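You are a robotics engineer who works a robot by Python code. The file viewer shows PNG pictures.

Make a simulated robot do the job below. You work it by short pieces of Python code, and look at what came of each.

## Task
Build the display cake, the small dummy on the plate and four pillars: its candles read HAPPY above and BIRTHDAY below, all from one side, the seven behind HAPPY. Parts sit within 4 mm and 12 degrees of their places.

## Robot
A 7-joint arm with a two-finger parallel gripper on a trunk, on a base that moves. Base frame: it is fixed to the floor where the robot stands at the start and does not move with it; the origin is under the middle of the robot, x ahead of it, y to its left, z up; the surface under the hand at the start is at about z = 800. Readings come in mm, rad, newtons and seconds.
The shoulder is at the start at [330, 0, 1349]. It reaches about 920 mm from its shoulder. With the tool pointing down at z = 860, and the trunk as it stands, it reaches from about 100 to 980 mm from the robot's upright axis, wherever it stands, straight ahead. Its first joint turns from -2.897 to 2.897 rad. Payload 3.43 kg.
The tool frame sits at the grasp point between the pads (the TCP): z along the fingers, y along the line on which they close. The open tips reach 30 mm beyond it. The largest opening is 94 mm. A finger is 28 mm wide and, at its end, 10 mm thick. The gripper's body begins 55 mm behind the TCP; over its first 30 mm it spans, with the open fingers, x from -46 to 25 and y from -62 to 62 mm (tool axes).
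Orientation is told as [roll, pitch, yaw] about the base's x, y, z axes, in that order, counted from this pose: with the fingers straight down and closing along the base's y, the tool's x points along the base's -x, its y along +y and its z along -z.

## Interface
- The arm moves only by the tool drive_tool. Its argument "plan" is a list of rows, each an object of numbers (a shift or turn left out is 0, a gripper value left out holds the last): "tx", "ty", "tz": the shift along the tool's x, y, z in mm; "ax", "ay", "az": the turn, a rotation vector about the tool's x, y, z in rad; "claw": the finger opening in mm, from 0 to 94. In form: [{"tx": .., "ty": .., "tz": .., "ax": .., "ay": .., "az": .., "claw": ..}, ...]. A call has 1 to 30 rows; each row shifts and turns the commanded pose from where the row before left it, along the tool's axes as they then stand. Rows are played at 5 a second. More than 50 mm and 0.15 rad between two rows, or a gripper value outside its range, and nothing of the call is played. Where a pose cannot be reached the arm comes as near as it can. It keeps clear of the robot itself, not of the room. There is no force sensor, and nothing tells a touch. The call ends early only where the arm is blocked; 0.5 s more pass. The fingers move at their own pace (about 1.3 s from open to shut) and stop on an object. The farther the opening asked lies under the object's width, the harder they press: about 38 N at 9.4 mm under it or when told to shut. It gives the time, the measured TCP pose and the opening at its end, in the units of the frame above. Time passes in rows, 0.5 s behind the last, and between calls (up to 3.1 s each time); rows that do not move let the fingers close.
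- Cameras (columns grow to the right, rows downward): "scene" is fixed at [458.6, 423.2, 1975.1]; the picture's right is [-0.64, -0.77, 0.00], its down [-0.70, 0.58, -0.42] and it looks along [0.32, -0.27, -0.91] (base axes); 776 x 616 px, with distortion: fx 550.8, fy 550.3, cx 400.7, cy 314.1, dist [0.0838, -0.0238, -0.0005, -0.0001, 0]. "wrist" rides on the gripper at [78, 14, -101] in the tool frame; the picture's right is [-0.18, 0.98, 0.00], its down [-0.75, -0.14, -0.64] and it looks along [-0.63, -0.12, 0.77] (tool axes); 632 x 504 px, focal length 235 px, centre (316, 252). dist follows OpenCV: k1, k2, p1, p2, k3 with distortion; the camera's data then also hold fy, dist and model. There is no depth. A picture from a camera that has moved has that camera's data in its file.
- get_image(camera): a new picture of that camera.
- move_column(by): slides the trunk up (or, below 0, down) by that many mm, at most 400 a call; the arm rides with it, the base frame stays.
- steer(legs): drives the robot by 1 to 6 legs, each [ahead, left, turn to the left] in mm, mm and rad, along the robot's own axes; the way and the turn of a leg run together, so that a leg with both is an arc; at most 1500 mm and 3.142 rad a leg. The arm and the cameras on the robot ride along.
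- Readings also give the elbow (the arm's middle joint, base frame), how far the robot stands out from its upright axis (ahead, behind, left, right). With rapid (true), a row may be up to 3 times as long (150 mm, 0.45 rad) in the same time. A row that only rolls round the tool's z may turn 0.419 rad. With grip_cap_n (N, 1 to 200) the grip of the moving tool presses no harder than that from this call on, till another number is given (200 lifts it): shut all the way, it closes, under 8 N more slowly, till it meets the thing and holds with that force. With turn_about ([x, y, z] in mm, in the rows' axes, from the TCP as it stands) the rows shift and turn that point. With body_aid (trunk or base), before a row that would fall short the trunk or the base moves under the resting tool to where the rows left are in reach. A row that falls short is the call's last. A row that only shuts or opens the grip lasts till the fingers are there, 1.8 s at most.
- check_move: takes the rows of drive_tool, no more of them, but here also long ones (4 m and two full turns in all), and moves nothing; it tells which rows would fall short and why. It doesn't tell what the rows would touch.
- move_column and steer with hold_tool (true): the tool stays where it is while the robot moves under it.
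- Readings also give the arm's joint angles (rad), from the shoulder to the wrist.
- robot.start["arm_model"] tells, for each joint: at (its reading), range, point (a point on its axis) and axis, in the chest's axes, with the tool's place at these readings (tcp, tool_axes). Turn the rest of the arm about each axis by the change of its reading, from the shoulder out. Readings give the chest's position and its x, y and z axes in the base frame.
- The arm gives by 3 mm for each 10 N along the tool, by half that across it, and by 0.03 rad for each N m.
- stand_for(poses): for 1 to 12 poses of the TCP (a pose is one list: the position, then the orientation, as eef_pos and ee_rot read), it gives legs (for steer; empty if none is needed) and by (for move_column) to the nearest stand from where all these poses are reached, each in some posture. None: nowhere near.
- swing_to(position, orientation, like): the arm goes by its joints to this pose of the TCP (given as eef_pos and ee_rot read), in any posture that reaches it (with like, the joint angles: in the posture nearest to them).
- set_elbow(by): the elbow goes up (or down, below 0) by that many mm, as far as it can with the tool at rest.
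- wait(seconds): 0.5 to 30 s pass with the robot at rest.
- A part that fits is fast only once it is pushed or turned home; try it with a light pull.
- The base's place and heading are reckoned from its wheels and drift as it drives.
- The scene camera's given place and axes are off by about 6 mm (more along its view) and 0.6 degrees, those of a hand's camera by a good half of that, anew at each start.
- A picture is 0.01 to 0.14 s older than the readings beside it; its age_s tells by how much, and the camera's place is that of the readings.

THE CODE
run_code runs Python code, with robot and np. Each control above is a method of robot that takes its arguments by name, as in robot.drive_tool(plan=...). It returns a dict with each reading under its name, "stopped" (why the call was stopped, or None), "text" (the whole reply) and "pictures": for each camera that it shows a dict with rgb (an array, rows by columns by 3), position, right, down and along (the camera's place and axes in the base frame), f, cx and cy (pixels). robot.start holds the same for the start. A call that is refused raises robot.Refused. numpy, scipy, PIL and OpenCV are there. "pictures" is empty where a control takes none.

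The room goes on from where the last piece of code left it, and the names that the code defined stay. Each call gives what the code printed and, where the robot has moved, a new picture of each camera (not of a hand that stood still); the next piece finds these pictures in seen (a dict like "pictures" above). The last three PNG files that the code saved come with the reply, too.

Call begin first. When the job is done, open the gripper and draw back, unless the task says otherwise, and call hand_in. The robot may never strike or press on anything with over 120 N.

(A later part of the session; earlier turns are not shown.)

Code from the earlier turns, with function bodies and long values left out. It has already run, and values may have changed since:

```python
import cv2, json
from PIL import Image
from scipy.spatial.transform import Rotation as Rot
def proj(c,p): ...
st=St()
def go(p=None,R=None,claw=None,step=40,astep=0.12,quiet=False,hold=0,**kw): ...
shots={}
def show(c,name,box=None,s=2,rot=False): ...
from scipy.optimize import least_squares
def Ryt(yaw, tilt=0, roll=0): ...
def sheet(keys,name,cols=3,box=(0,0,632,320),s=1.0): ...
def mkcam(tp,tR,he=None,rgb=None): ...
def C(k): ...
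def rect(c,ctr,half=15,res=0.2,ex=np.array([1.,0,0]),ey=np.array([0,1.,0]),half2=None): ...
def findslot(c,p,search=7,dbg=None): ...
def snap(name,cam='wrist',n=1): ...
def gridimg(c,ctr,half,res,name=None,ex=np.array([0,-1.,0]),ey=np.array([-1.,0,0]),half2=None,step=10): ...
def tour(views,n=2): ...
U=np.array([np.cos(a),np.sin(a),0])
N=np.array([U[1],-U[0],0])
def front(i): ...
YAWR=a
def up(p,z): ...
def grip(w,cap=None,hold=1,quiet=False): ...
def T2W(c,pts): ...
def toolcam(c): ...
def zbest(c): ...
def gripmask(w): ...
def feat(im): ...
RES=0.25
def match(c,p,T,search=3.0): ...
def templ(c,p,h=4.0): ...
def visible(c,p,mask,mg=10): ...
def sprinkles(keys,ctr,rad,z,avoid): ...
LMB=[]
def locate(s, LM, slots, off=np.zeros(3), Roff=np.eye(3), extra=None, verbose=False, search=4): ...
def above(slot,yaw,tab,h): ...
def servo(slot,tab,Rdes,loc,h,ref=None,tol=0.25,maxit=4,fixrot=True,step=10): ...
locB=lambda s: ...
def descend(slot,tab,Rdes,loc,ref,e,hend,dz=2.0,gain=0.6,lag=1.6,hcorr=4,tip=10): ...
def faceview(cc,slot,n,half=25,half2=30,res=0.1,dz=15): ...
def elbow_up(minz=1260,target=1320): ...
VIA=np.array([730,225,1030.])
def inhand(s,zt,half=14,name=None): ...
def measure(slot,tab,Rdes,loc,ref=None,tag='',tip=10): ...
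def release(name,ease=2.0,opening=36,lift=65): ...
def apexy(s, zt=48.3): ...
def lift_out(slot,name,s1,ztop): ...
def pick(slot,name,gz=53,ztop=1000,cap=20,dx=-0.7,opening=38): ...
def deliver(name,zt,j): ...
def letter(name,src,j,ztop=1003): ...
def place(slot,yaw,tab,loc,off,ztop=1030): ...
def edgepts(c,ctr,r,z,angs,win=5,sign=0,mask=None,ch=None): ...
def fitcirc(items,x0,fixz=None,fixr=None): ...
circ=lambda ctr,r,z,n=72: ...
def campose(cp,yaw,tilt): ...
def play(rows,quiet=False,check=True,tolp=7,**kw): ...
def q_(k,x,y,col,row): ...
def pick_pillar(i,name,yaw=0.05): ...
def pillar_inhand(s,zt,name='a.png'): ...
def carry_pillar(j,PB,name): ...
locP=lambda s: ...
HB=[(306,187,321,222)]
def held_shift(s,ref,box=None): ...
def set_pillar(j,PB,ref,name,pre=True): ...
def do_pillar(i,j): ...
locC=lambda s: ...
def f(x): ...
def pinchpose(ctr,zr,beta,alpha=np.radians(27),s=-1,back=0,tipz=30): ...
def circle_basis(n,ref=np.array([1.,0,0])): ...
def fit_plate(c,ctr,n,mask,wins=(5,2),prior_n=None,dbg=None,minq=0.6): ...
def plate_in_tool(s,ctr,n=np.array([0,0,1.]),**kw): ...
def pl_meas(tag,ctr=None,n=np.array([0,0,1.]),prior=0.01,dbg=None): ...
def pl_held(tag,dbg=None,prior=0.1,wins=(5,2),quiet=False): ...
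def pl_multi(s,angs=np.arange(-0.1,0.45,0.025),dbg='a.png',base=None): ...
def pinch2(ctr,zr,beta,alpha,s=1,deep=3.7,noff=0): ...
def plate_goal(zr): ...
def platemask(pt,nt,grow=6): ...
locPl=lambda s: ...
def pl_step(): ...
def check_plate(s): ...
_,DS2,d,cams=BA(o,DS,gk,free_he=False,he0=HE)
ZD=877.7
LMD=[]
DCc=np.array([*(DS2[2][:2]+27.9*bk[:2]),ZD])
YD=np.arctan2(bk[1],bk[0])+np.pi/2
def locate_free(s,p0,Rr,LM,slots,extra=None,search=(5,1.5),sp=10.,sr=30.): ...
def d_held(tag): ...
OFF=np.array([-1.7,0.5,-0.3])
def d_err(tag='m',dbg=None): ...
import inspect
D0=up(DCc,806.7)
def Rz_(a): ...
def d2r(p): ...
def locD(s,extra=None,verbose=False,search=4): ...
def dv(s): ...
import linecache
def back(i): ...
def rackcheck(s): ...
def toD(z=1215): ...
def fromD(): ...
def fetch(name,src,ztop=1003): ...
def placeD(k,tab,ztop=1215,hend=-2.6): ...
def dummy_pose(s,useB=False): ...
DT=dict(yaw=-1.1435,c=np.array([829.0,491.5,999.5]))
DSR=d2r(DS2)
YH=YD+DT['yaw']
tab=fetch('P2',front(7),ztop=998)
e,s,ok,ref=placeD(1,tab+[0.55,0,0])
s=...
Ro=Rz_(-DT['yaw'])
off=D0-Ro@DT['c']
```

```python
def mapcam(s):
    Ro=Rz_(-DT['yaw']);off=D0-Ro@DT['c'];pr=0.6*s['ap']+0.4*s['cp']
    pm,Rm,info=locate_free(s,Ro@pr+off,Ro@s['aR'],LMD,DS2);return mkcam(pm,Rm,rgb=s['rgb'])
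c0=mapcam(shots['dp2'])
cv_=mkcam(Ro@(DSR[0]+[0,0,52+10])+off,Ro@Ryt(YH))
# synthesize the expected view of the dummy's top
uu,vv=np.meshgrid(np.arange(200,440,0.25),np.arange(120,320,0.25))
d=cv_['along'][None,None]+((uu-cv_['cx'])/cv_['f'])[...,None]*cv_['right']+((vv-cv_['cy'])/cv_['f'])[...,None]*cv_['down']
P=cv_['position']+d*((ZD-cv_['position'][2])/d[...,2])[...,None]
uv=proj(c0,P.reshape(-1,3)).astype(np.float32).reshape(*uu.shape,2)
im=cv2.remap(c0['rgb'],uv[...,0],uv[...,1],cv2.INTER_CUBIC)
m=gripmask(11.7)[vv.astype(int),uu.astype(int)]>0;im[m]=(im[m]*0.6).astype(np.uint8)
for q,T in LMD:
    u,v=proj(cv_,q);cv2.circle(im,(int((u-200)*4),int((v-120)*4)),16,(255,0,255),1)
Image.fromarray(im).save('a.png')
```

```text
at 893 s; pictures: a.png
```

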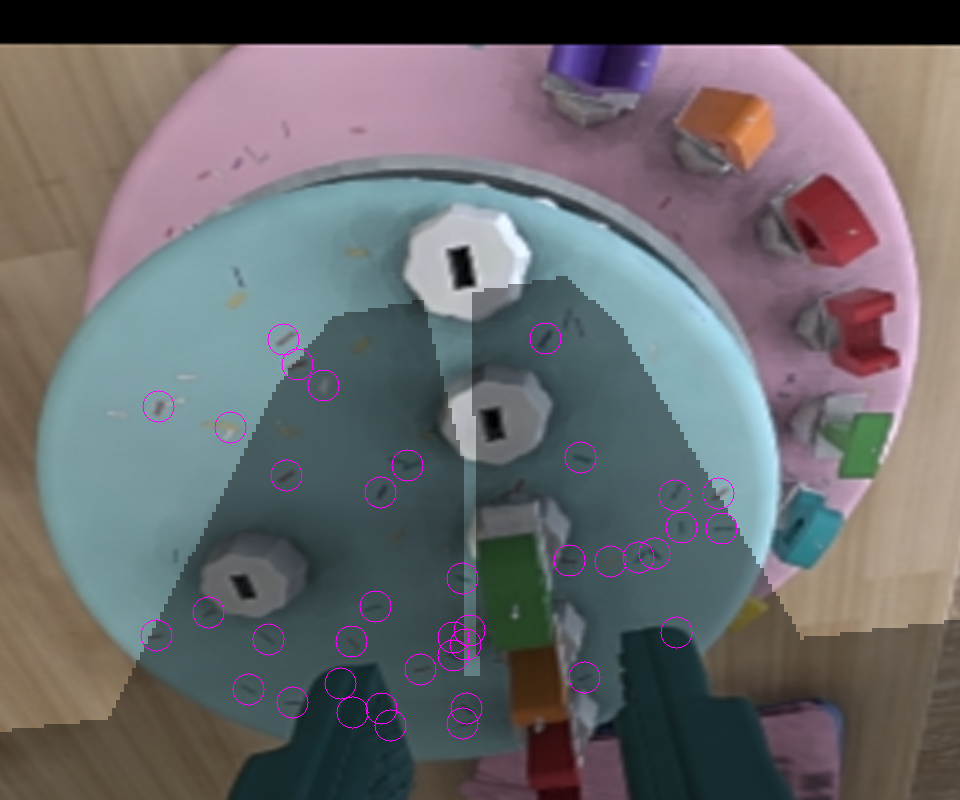

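```python
LMD0=list(LMD)
new=[]
cams=[mapcam(shots[k]) for k in ['d_top','dp2','A2_up','dt2']]
for (i,j) in [(237,277),(236,300),(357,252),(187,377),(117,413),(655,350),(175,556),(290,432),(360,346),(572,320)]:
    p=P[j,i].copy();T=templ(cams[0],p);qs=[]
    for c in cams:
        if not visible(c,p,gripmask(36),14): continue
        q,mx=match(c,p,T,2.0)
        if q is not None and mx>0.75: qs.append(q)
    print(np.round(p,1),len(qs),np.round(np.std(qs,0),2))
    if len(qs)>=2: new.append((np.mean(qs,0),T))
LMD=LMD0+new
def tightmask():
    m=np.zeros((504,632),np.uint8)
    cv2.fillPoly(m,[np.array([[302,182],[326,180],[328,194],[342,194],[347,215],[356,219],[368,280],[376,282],[500,268],[632,504],[0,504],[120,312],[252,292],[260,290],[270,231],[281,224],[284,202],[301,198]])],1)
    return m
TM=tightmask()
REL={}
def collect(c,LM,mask,search,thr=0.75):
    P3=[];UV=[]
    for q,T in LM:
        if not visible(c,q,mask): continue
        m,mx=match(c,q,T,search)
        if m is not None and mx>thr: P3.append(q);UV.append(proj(c,m))
    return P3,UV
def calrel(s):
    # big-cake map -> dummy map, from one picture
    pb,Rb,ib=locate(s,LMB,[],OFF,search=4);Ro=Rz_(-DT['yaw']);off=D0-Ro@DT['c']
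    pr=0.6*s['ap']+0.4*s['cp']
    pm,Rm,im_=locate_free(s,Ro@pr+off,Ro@s['aR'],LMD,DS2)
    R=Rm@Rb.T;REL['R']=R;REL['t']=pm-R@pb
    print('rel',np.round(R.T@(up(DCc,ZD)-REL['t']),2),np.round(Rot.from_matrix(R.T).as_euler('xyz'),4).tolist(),ib,im_)
def locH(s,wB=0.6):
    Ro=Rz_(-DT['yaw']);off=D0-Ro@DT['c']
    p0=Ro@(0.6*s['ap']+0.4*s['cp'])+off;Rr=Ro@s['aR'];p,R=p0.copy(),Rr.copy()
    mask=TM if s['w']<14 else gripmask(s['w'])
    for se in (4,1.5):
        Pd,Ud=collect(mkcam(p,R,rgb=s['rgb']),LMD,mask,se)
        cb=mkcam(REL['R'].T@(p-REL['t']),REL['R'].T@R,rgb=s['rgb'])
        Pb,Ub=collect(cb,LMB,mask,se,0.8)
        P3=np.array(Pd+[REL['R']@q+REL['t'] for q in Pb]);UV=np.array(Ud+Ub);w=np.r_[np.ones(len(Pd)),wB*np.ones(len(Pb))][:,None]
        if len(Pd)<3 or len(P3)<6: return d2r(p0),Ro.T@Rr,None
        def f(x):
            cc=mkcam(p0+x[:3],Rot.from_rotvec(x[3:]/1000).as_matrix()@Rr)
            return np.concatenate([((proj(cc,P3)-UV)*w).ravel()/0.2,x[:3]/2.0,x[3:]/2.0])
        so=least_squares(f,np.zeros(6),loss='soft_l1');so=least_squares(f,so.x,loss='cauchy',f_scale=2)
        p=p0+so.x[:3];R=Rot.from_rotvec(so.x[3:]/1000).as_matrix()@Rr
    return d2r(p),Ro.T@R,dict(n='%d+%d'%(len(Pd),len(Pb)),med=round(float(np.median(np.abs(so.fun[:-6]))*0.2),2))
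for k in ['dp3','m','P2_up']: calrel(shots[k])
for k in ['m','ref']:
    a=locH(shots[k]);b=locD(shots[k]);print(np.round(a[0]-b[0],2),a[2],b[2])
im=shots['m']['rgb'].copy();im[TM>0]//=2;show(im,'a.png',(200,120,440,320),3)
```

```text
[1016.1 -131.   877.7] 4 [0. 0. 0.]
[1012.2 -127.6  877.7] 4 [0. 0. 0.]
[1008.3 -155.2  877.7] 3 [0. 0. 0.]
[1003.1 -106.6  877.7] 4 [0.1 0.1 0. ]
[1003.7  -86.7  877.7] 4 [0.1 0.1 0. ]
[ 957.9 -198.4  877.7] 3 [0.7 0.2 0. ]
[963.9 -69.  877.7] 4 [0.2 0.1 0. ]
[ 980.  -117.5  877.7] 4 [0. 0. 0.]
[ 990.4 -143.9  877.7] 4 [0.  0.1 0. ]
[ 973.3 -186.   877.7] 4 [0. 0. 0.]
rel [ 827.6  491.4 1070.8] [0.0, -0.0014, -1.142] {'n': 16, 'ns': 0, 'med': 0.05, 'dx': [0.1, -0.1, -0.3, -0.2, -0.4, 1.5]} {'n': 20, 'ns': 2, 'med': 0.06}
rel [ 827.7  491.4 1070.5] [0.0022, -0.0001, -1.1417] {'n': 15, 'ns': 0, 'med': 0.05, 'dx': [-0.1, -0.3, 1.0, -0.1, -0.5, 1.4]} {'n': 20, 'ns': 1, 'med': 0.04}
rel [ 828.   491.7 1070.5] [0.0004, -0.0014, -1.1408] {'n': 14, 'ns': 0, 'med': 0.04, 'dx': [0.2, 0.0, -0.1, -0.1, -0.1, 1.0]} {'n': 23, 'ns': 1, 'med': 0.03}
[ 0.1  0.1 -0. ] {'n': '23+15', 'med': 0.04} {'n': 20, 'ns': 1, 'med': 0.04, 'dx': [-0.4, -0.3, 0.7, -1.1, 0.0, -0.3]}
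[ 0.2 -0.1  0.1] {'n': '24+15', 'med': 0.04} {'n': 21, 'ns': 1, 'med': 0.04, 'dx': [-0.7, 0.4, -0.4, -0.2, 0.4, -0.4]}
at 893 s; pictures: a.png
```

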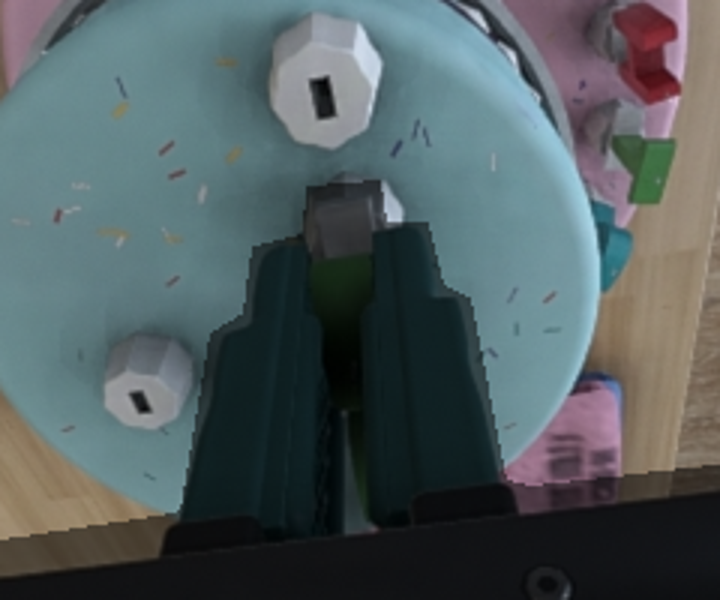

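```python
LMD=[(q,T) for q,T in LMD if np.linalg.norm(q[:2]-[957.9,-198.4])>2]
DT=dict(yaw=-1.1425,c=np.array([829.4,491.2,999.4]));DSR=d2r(DS2);YH=YD+DT['yaw']
fromD(); tab=fetch('Y2',back(6),ztop=1010)
```

```text
Y2 width 11.5 z 52.15 err [ 0.  -0.6 -2.1] (-1.45, 7) (-0.9, 12)
 slot [ 0.4 -0.7  0. ] slip (0.0, 0.99) w 11.5
inhand x -1.03 peaks [(np.float64(-1.1), 21)]
[-1.   0.2 52.1] [692.4, -110.5, 1292.2]
at 908 s; pictures: scene, wrist, a.png, c.png
```

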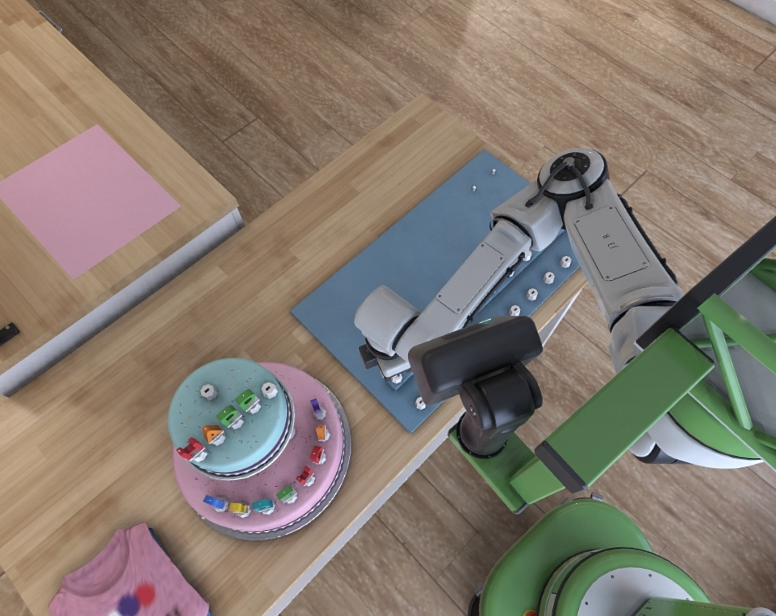

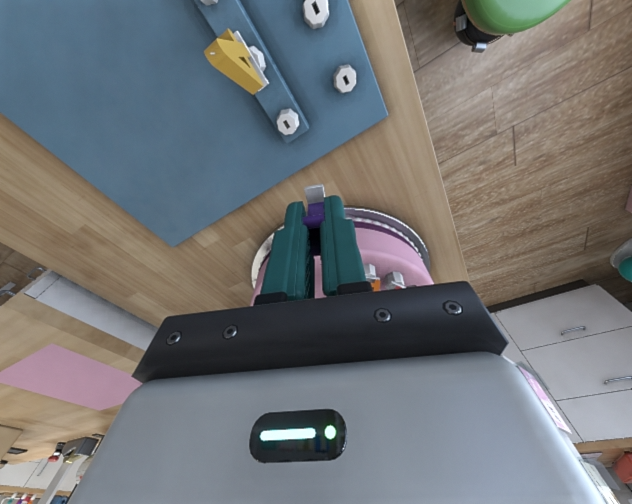

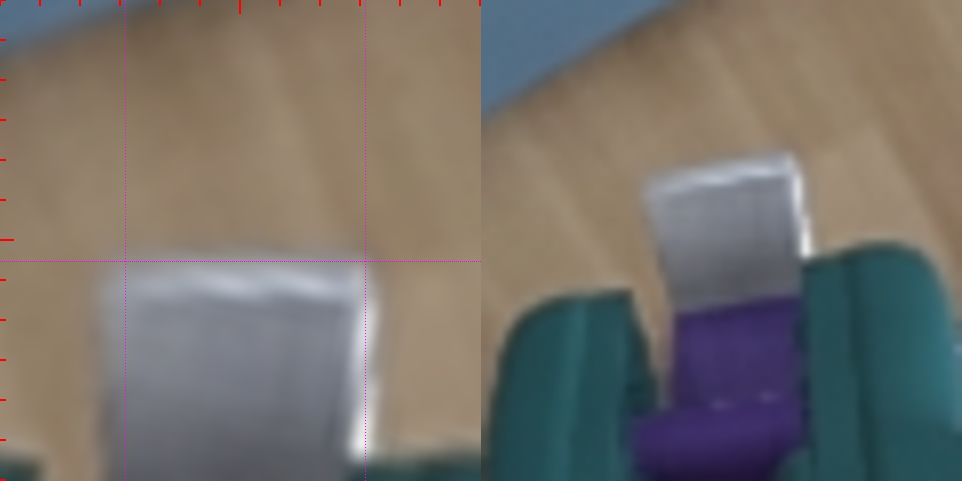

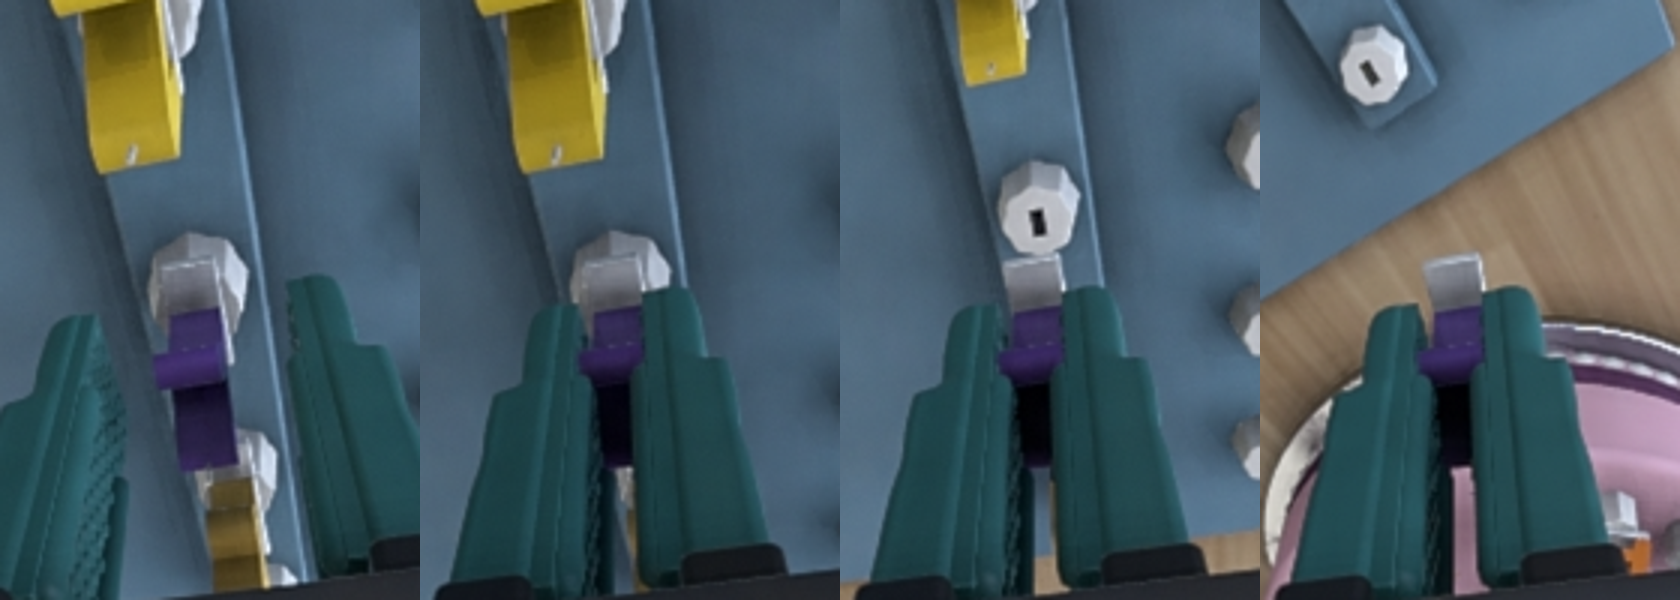

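```python
def placeD(k,tab,ztop=1215,hend=-2.6,loc=locH):
    elbow_up(); toD(ztop)
    slot=DSR[k];Rd=Ryt(YH);p=slot-np.array([0.1,0,-0.4])+[0,0,24]-Rd@tab
    go(up(p,ztop),Rd,quiet=True);go(p,Rd,step=20,hold=2,quiet=True)
    ref=snap('ref')
    e,s=servo(slot,tab,Rd,loc,20,ref,tol=0.6,maxit=3)
    e,s,ok=descend(slot,tab,Rd,loc,ref,e,hend,dz=2.0,gain=0.5,hcorr=13,lag=1.7)
    print('\n',e,ok,st.r['elbow'])
    return e,s,ok,ref
e,s,ok,ref=placeD(0,tab+[0.55,0,0])
show(s,'a.png',(200,60,440,300),3)
if e[2]<2:
    release('Y2',ease=2.0,lift=75);s=shots['Y2_up'];calrel(s);show(s,'b.png',(160,20,460,300),3)
```

```text
[h23.1 x0.3 y-1.0 lag-1.3 n13+18] [h19.9 x0.1 y-0.2 lag-1.4 n13+16] [h17.7 x-0.0 y-0.5 lag-1.6 n14+18] [h16.3 x0.6 y-0.0 lag-1.0 n13+17] [h14.1 x0.3 y-0.1 lag-1.2 n12+21] [h11.2 x-1.0 y0.3 lag-2.1 n14+19] [h10.4 x-0.8 y-0.0 lag-0.9 n12+19] [h7.9 x-0.9 y-0.1 lag-1.4 n14+19] [h6.0 x-0.7 y-0.0 lag-1.3 n13+20] [h4.5 x-0.7 y-0.1 lag-0.8 n13+20] [h1.8 x-0.2 y0.3 lag-1.4 n14+21] [h-0.4 x-0.3 y-0.1 lag-1.7 n14+19] [h-1.0 x-0.1 y-0.1 lag-0.3 n13+17] [h-1.1 x-0.2 y-0.1 lag1.3 n13+18] contact? 2.94 (0.0, 0.99)

 [ 0.1  0.2 -1.1] False [760.5, 76.4, 1366.0]

released Y2 35.6
rel [ 827.9  491.7 1071. ] [0.0055, 0.0011, -1.1411] {'n': 17, 'ns': 0, 'med': 0.05, 'dx': [-0.1, 0.1, -0.3, 0.0, -0.1, 1.5]} {'n': 16, 'ns': 0, 'med': 0.05}
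at 922 s; pictures: scene, wrist, a.png, b.png
```

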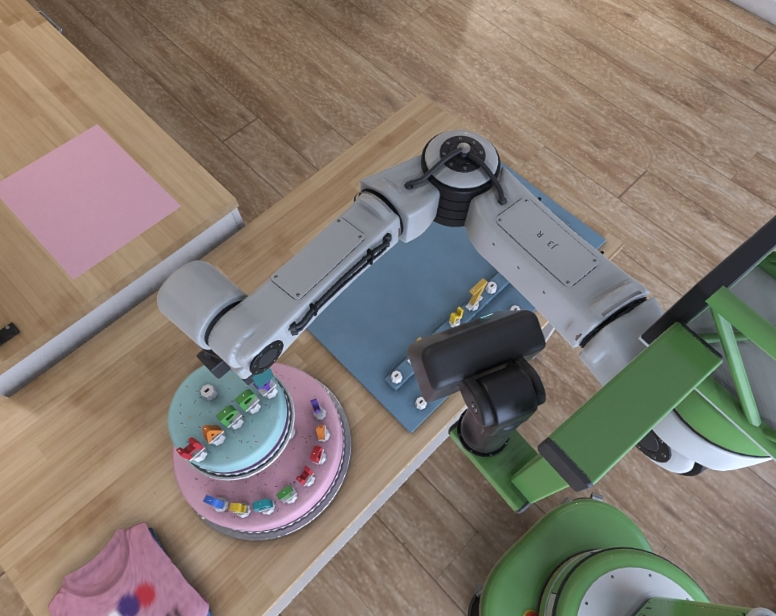

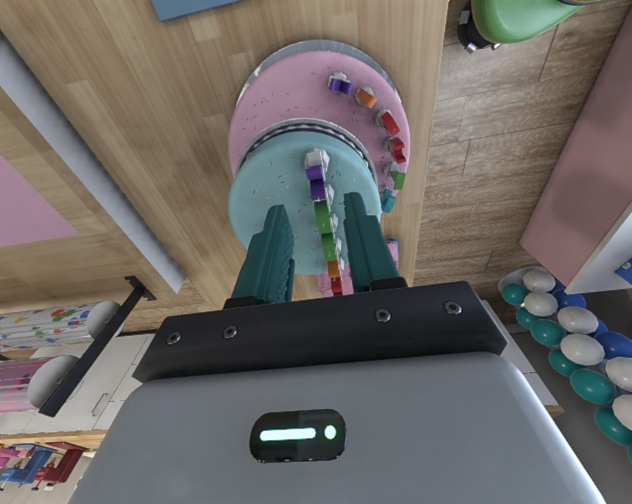

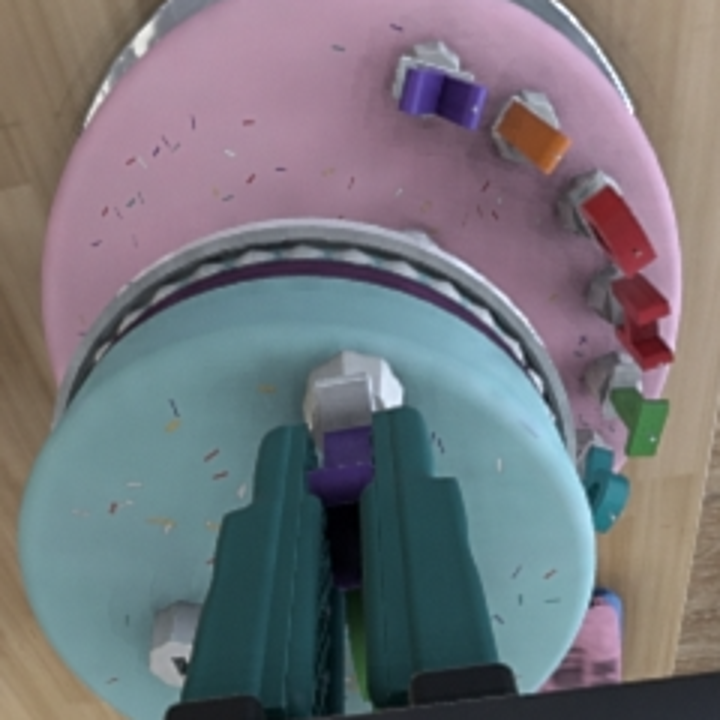

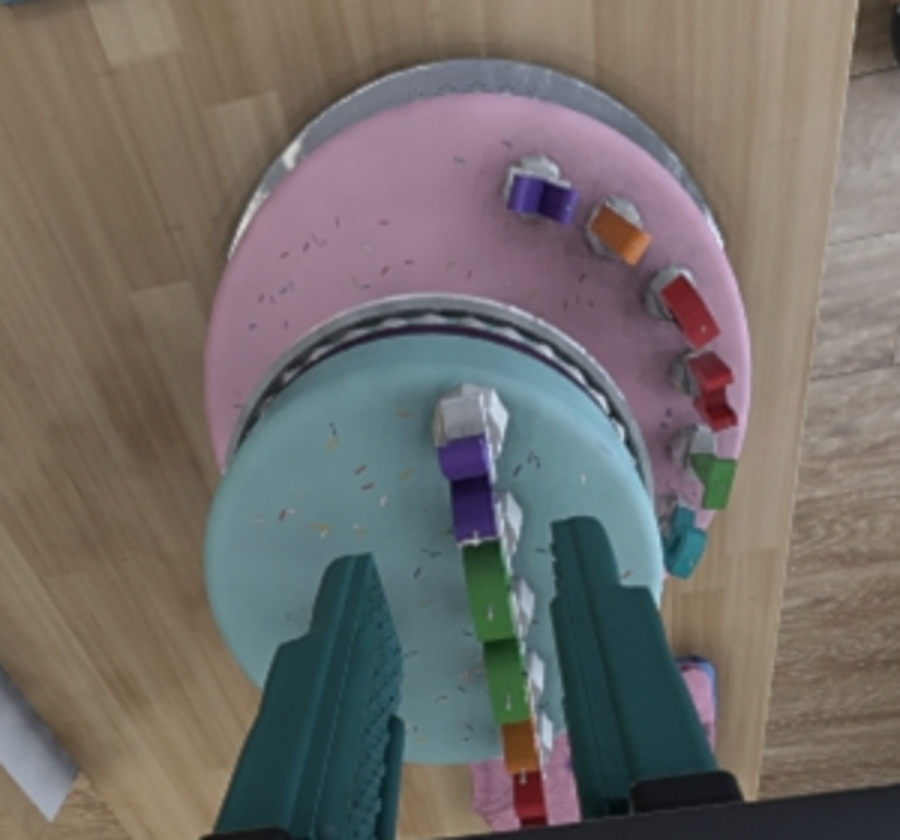

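```python
fromD()
b4=back(4)
tour([('s7a',b4+[45,0,190],0.085,0,0),('s7b',b4+[0,0,190],YAWR,0,0)])
ims=[]
for k in ['s7a','r3','r2']:
    ims.append(gridimg(C(k),b4-6*N+[0,0,45],40,0.16,ex=-U,ey=np.array([0,0,-1.]),half2=55,step=5))
Image.fromarray(np.hstack(ims)).save('a.png')
sheet(['s7a','s7b'],'b.png',2,box=(160,0,470,300),s=2.6)
print(st.r['elbow'])
```

```text
s7a [1.28, 1.28, -1.83, 2.08, 1.19, -1.48, 0.76] [522.5, -240.4, 1275.3] [-1.4 -2.1 -1.1]
s7b [1.33, 1.48, -2.01, 2.23, 1.22, -1.28, -0.68] [506.7, -258.6, 1338.4] [-0.9 -1.5 -2.6]
[506.7, -258.6, 1338.4]
at 932 s; pictures: scene, wrist, a.png, b.png
```

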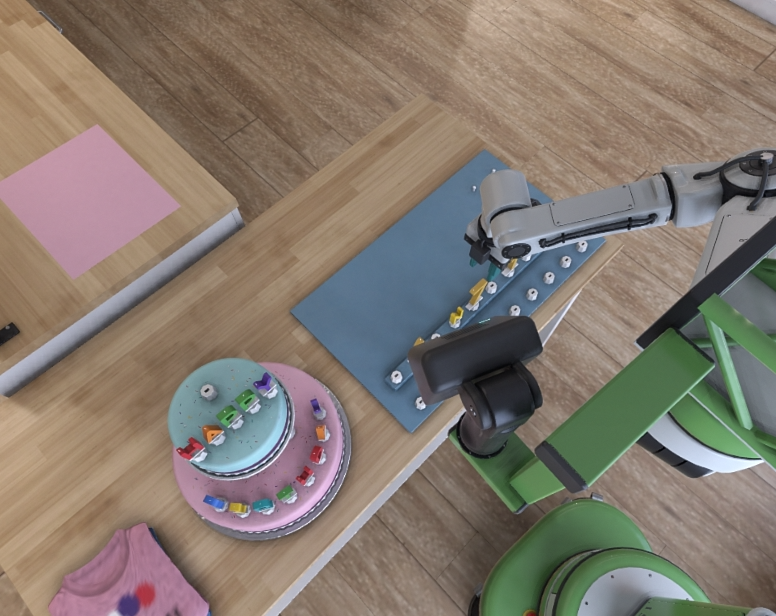

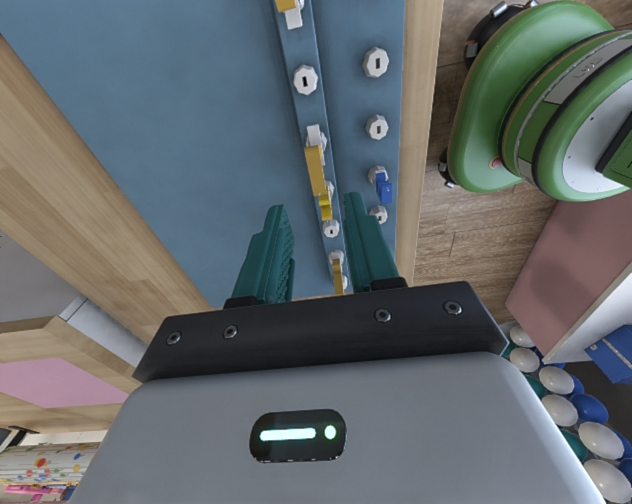

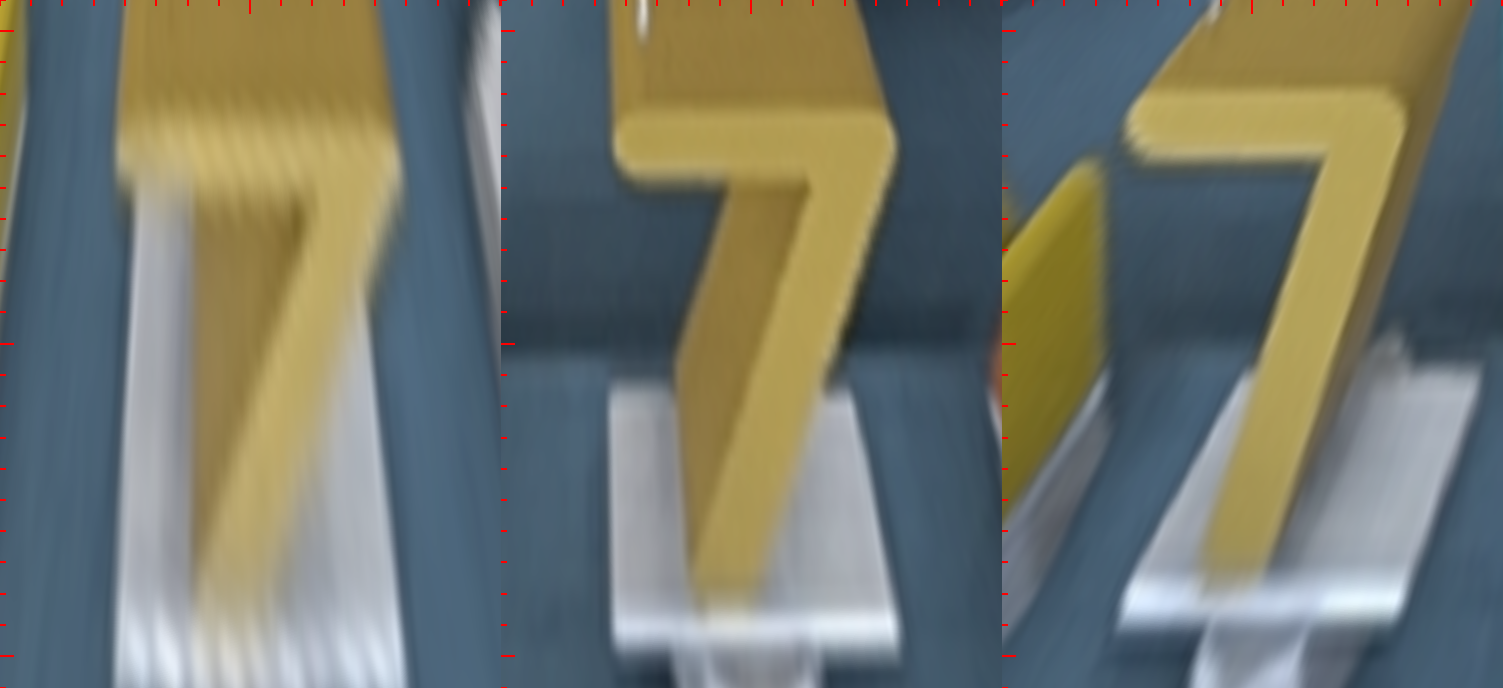

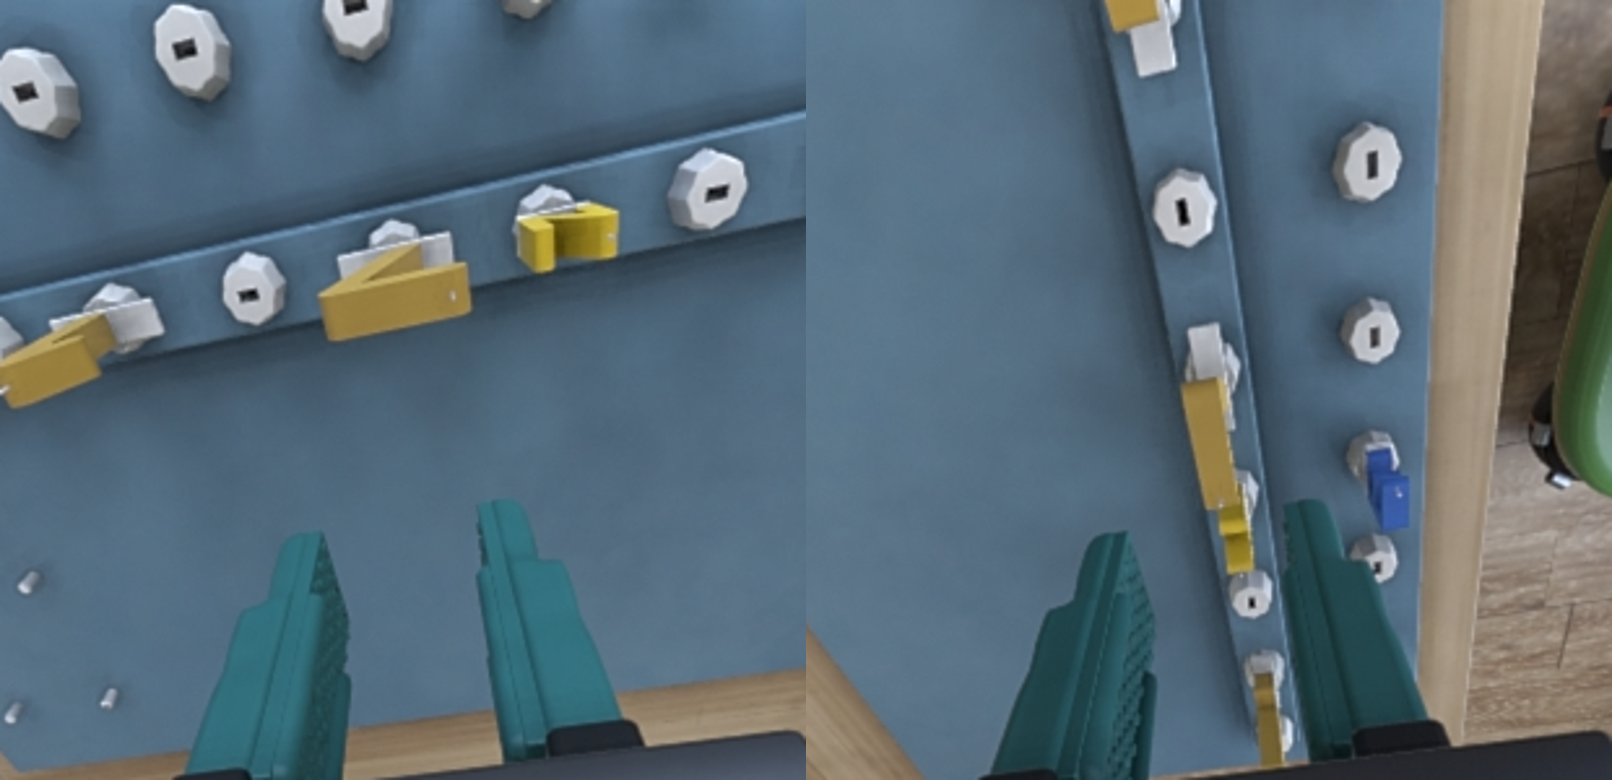

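```python
tc=mkcam(np.zeros(3),np.eye(3))
print(proj(tc,np.array([[22.7,-6,95],[22.7,6,95],[22.7,-6,10],[22.7,6,10],[22.7,6,20],[0,0,95]])))
p=b4+U*(-0.7)
go(up(p,1030),Ryt(YAWR),claw=38,quiet=True)
go(p+[0,0,130],step=35,quiet=True)
go(p+[0,0,96.5],step=12,hold=2,quiet=True); s0=snap('7_pre',n=2)
print(s0['ap']-s0['cp'],st.r['elbow'])
show(s0,'a.png',(240,110,400,310),5)
```

```text
[[304.  152.5]
 [318.7 149.6]
 [297.9 203.9]
 [320.4 200.1]
 [320.1 191.5]
 [316.4 178. ]]
[-2.3 -0.4 -2.4] [518.6, -245.9, 1276.6]
at 935 s; pictures: scene, wrist, a.png
```

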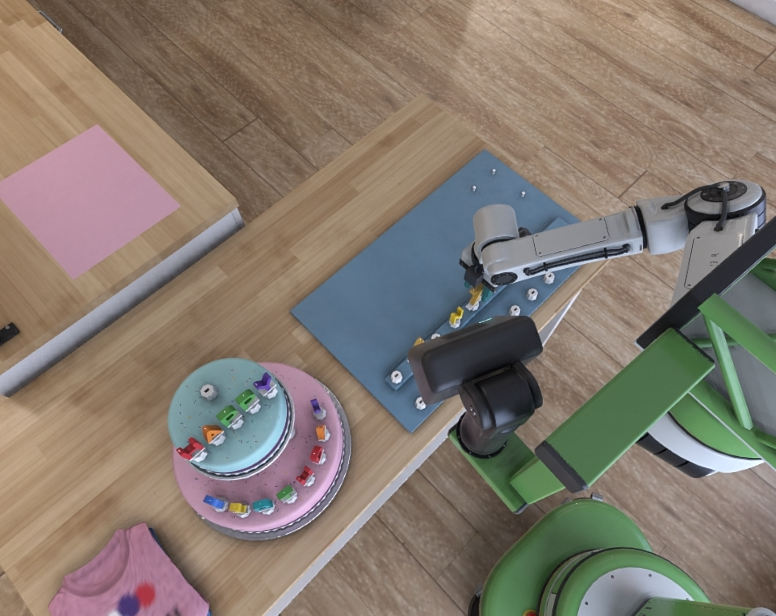

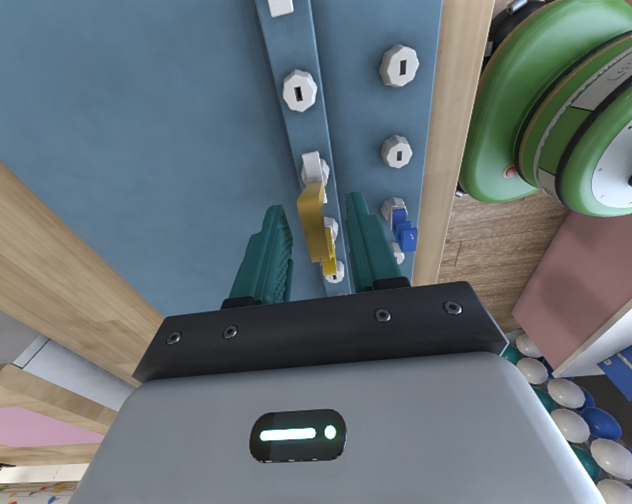

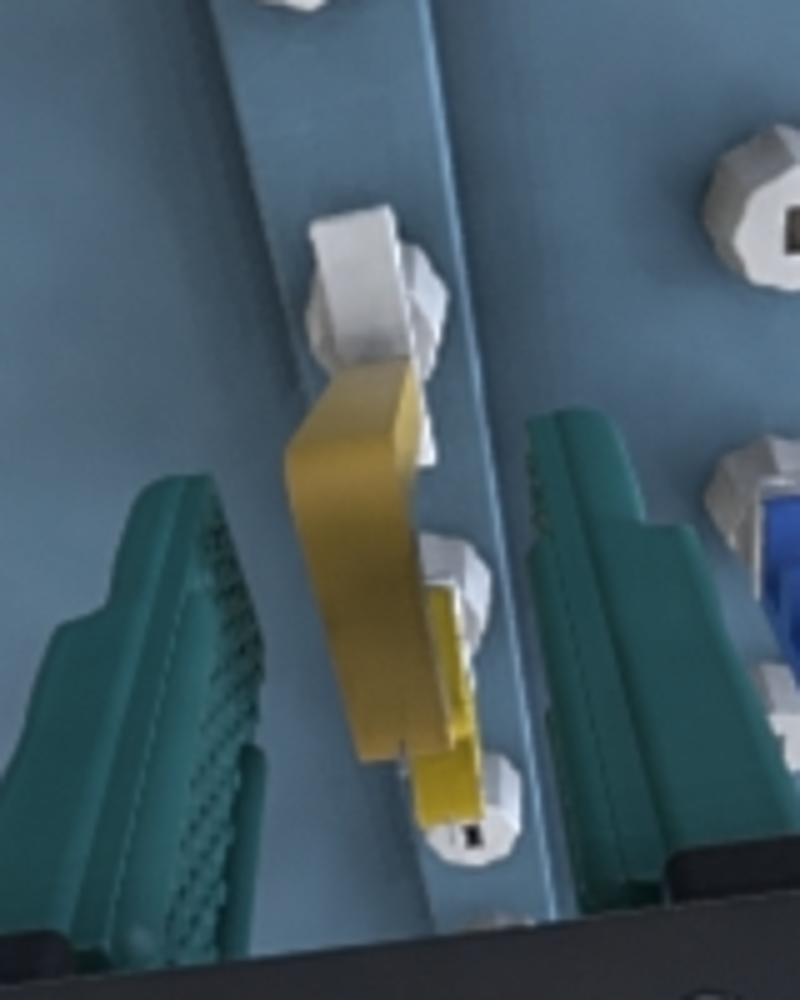

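```python
RSL=[front(i) for i in range(-1,9) if i!=5]+[back(i) for i in (0,1,3,6,8)]
def locR(s,slots=None):
    p0=0.6*s['ap']+0.4*s['cp'];Rr=s['aR'];c=mkcam(p0,Rr,rgb=s['rgb']);P3=[];UV=[]
    for q in (slots or RSL):
        if not visible(c,q,gripmask(s['w']),6): continue
        f=findslot(c,q,5)
        if f and 7.4<f['L']<9.1 and 3.7<f['W']<5.0: P3.append(q);UV.append(f['uv'])
    P3=np.array(P3);UV=np.array(UV)
    def f(x):
        cc=mkcam(p0+x[:3],Rot.from_rotvec(x[3:]/1000).as_matrix()@Rr)
        return np.concatenate([(proj(cc,P3)-UV).ravel()/0.2,x[:3]/2.0,x[3:]/1.5])
    so=least_squares(f,np.zeros(6))
    p=p0+so.x[:3];R=Rot.from_rotvec(so.x[3:]/1000).as_matrix()@Rr
    print(len(P3),'slot in tool',np.round(R.T@(b4-p),2),'dx',np.round(so.x,1),'res',np.round(so.fun[:-6]*0.2,2),'tilt',np.round(1000*Rot.from_matrix(R@Ryt(YAWR).T).as_rotvec()))
    return p,R
p_,R_=locR(s0)
v=R_.T@(b4-p_)
go(st.p+st.R@np.array([0,v[1]-0.25,0]),hold=2,quiet=True);s0=snap('7_pre',n=2);p_,R_=locR(s0)
```

```text
4 slot in tool [ 0.1 -1.1 94.1] dx [ 0.3  0.3 -1.   1.6 -1.   3.5] res [-0.3 -0.2 -0.2  0.2  0.2 -0.1  0.5  0.2] tilt [ 6.  1. -3.]
4 slot in tool [ 0.1  0.5 93.7] dx [ 0.3 -0.1 -1.4  1.4 -0.8  3.3] res [-0.3 -0.1 -0.1  0.2  0.1 -0.1  0.5  0.1] tilt [ 7.  1. -3.]
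at 935 s; pictures: scene, wrist
```

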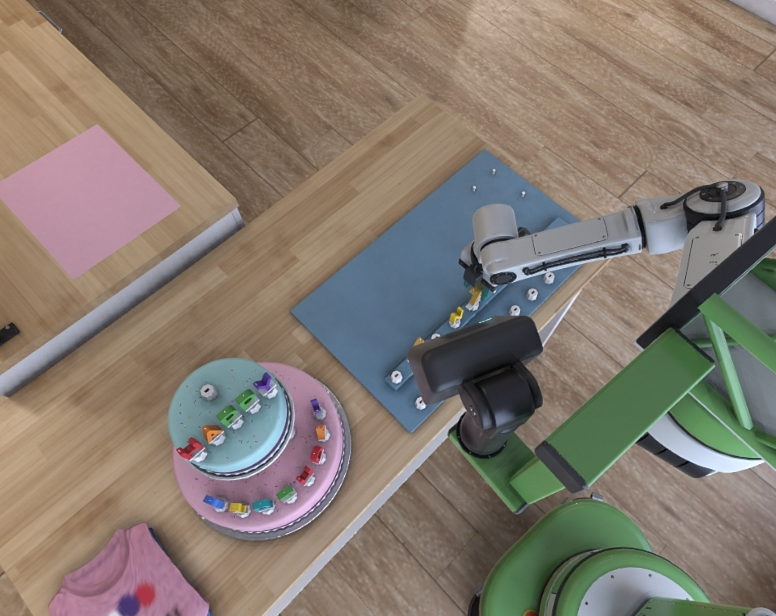

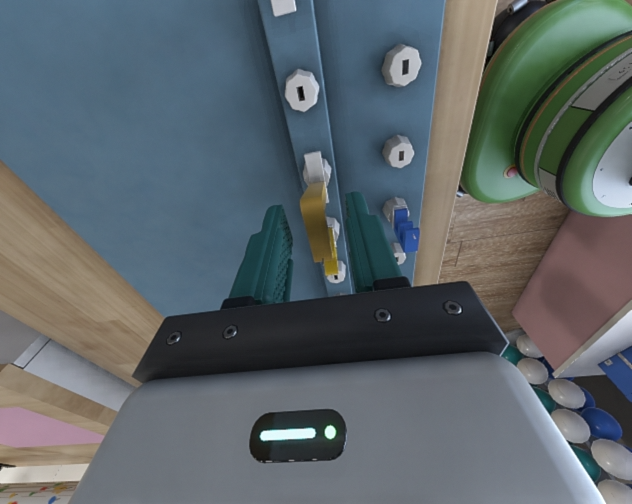

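```python
grip(0,20,hold=2,quiet=True); s1=snap('7_g',n=2); print(st.r['width']); p_,R_=locR(s1); v7=R_.T@(b4-p_)
HB[0]=(303,147,321,200)
assert 10<st.r['width']<13.5
go(st.p+[0,0,20],step=4,quiet=True)
go(st.p+[0,0,40],step=17,hold=1,quiet=True); s2=snap('7_l',n=2)
print('slip',held_shift(s2,s1),'w',st.r['width']); locR(s2,RSL+[b4])
go(up(st.p,1080),step=30,quiet=True)
go(VIA+[0,0,50],Ryt(1.3),hold=1,quiet=True);s=snap('7_via',n=2)
print(v7)
im=gridimg(toolcam(s),[22.7,0,v7[2]],12,0.04,ex=np.array([0,1.,0]),ey=np.array([-1.,0,0]),step=2)
for yy in(-5.75,6.25): im[::3,int(300+yy/0.04)]=(255,0,255)
im[300,::3]=(255,0,255)
Image.fromarray(im).save('a.png')
sheet(['7_pre','7_g','7_l','7_via'],'b.png',4,box=(250,100,390,300),s=3)
```

```text
11.3
4 slot in tool [-0.8  1.  94.2] dx [ 0.4  0.5 -0.6  1.4 -0.2  1.3] res [-0.3 -0.2 -0.1  0.2  0.2  0.1  0.3 -0. ] tilt [ 2. -0. -3.]
slip (-5.0, 0.76) w 11.3
4 slot in tool [ -0.9   1.  154.3] dx [ 0.5  0.2 -0.9  1.1 -0.2  2.1] res [-0.4 -0.1 -0.   0.   0.3  0.1  0.2  0. ] tilt [ 1. -0. -4.]
[-0.8  1.  94.2]
at 945 s; pictures: scene, wrist, a.png, b.png
```

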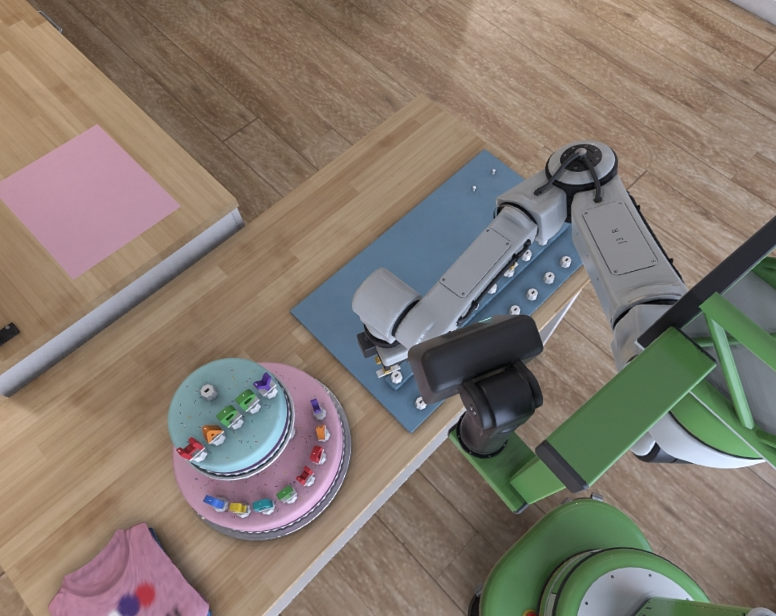

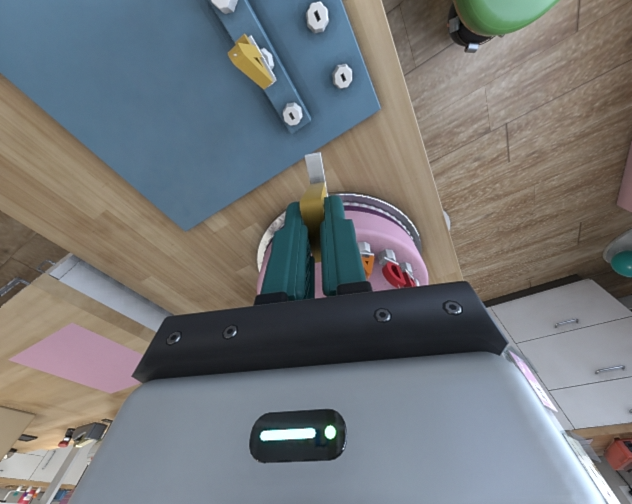

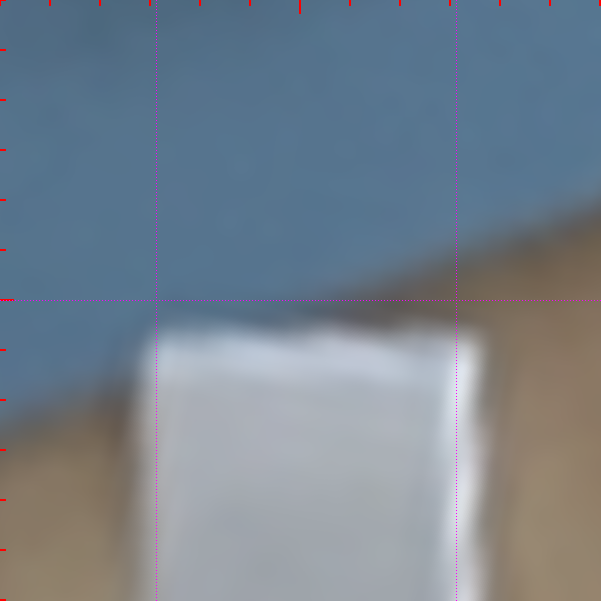

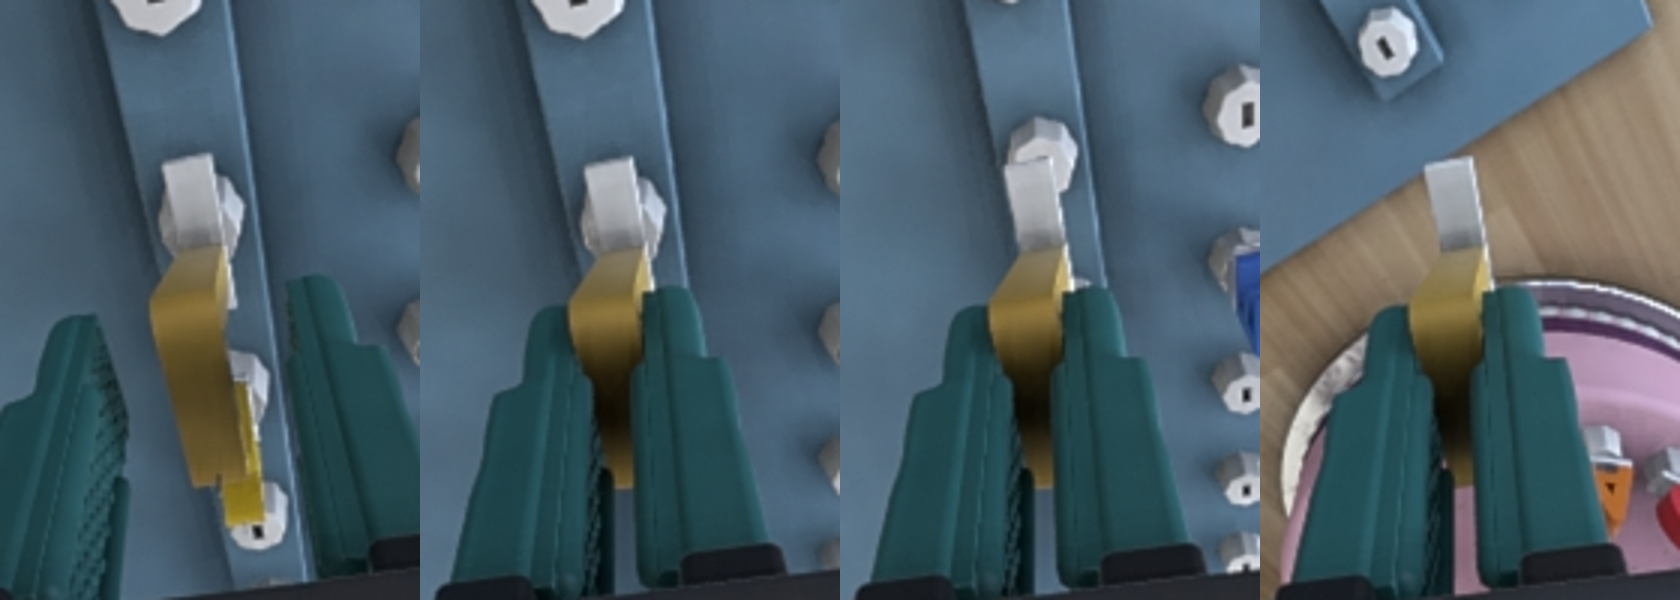

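```python
tab7=np.array([-0.8,0.85,94.2]);HB[0]=(308,172,320,206)
print(held_shift(shots['7_via'],shots['7_g']),held_shift(shots['7_l'],shots['7_g']))
EX=np.zeros((504,632),np.uint8);EX[146:215,297:332]=1
loc7=lambda s: locD(s,extra=EX)
elbow_up();toD(1275);print(st.r['elbow'],np.round(st.r['joint angles'],2))
slot=DSR[5];Rd=Ryt(YH);p=slot-np.array([0.1,0,-0.4])+[0,0,24]-Rd@tab7
go(up(p,1275),Rd,hold=1,quiet=True);s=snap('7_hi',n=2);print(loc7(s)[2]);f=findslot(mapcam(s),DS2[5],4);print(f and f['p']-DS2[5])
go(p,Rd,step=20,hold=2,quiet=True)
ref=snap('ref')
e,s=servo(slot,tab7,Rd,loc7,20,ref,tol=0.5,maxit=3)
print(held_shift(s,shots['7_g']))
show(s,'a.png',(180,40,460,300),3)
```

```text
(-1.0, 0.91) (0.0, 0.97)
[725.1, -75.4, 1428.7] [ 0.6  1.6 -1.3  2.3  1.8 -1.7  0.2]
{'n': 28, 'ns': 0, 'med': 0.06, 'dx': [0.2, -0.5, -0.6, 0.2, 0.4, -0.5]}
[-0. -0.  0.]
[h23.2 x1.0 y-2.6 lag-1.2 n26] [h19.9 x0.2 y0.8 lag-1.2 n26] [h19.9 x0.3 y0.8 lag-1.3 n27] [h19.6 x0.2 y-1.0 lag-1.5 n25] (-0.5, 0.94)
at 952 s; pictures: scene, wrist, a.png
```

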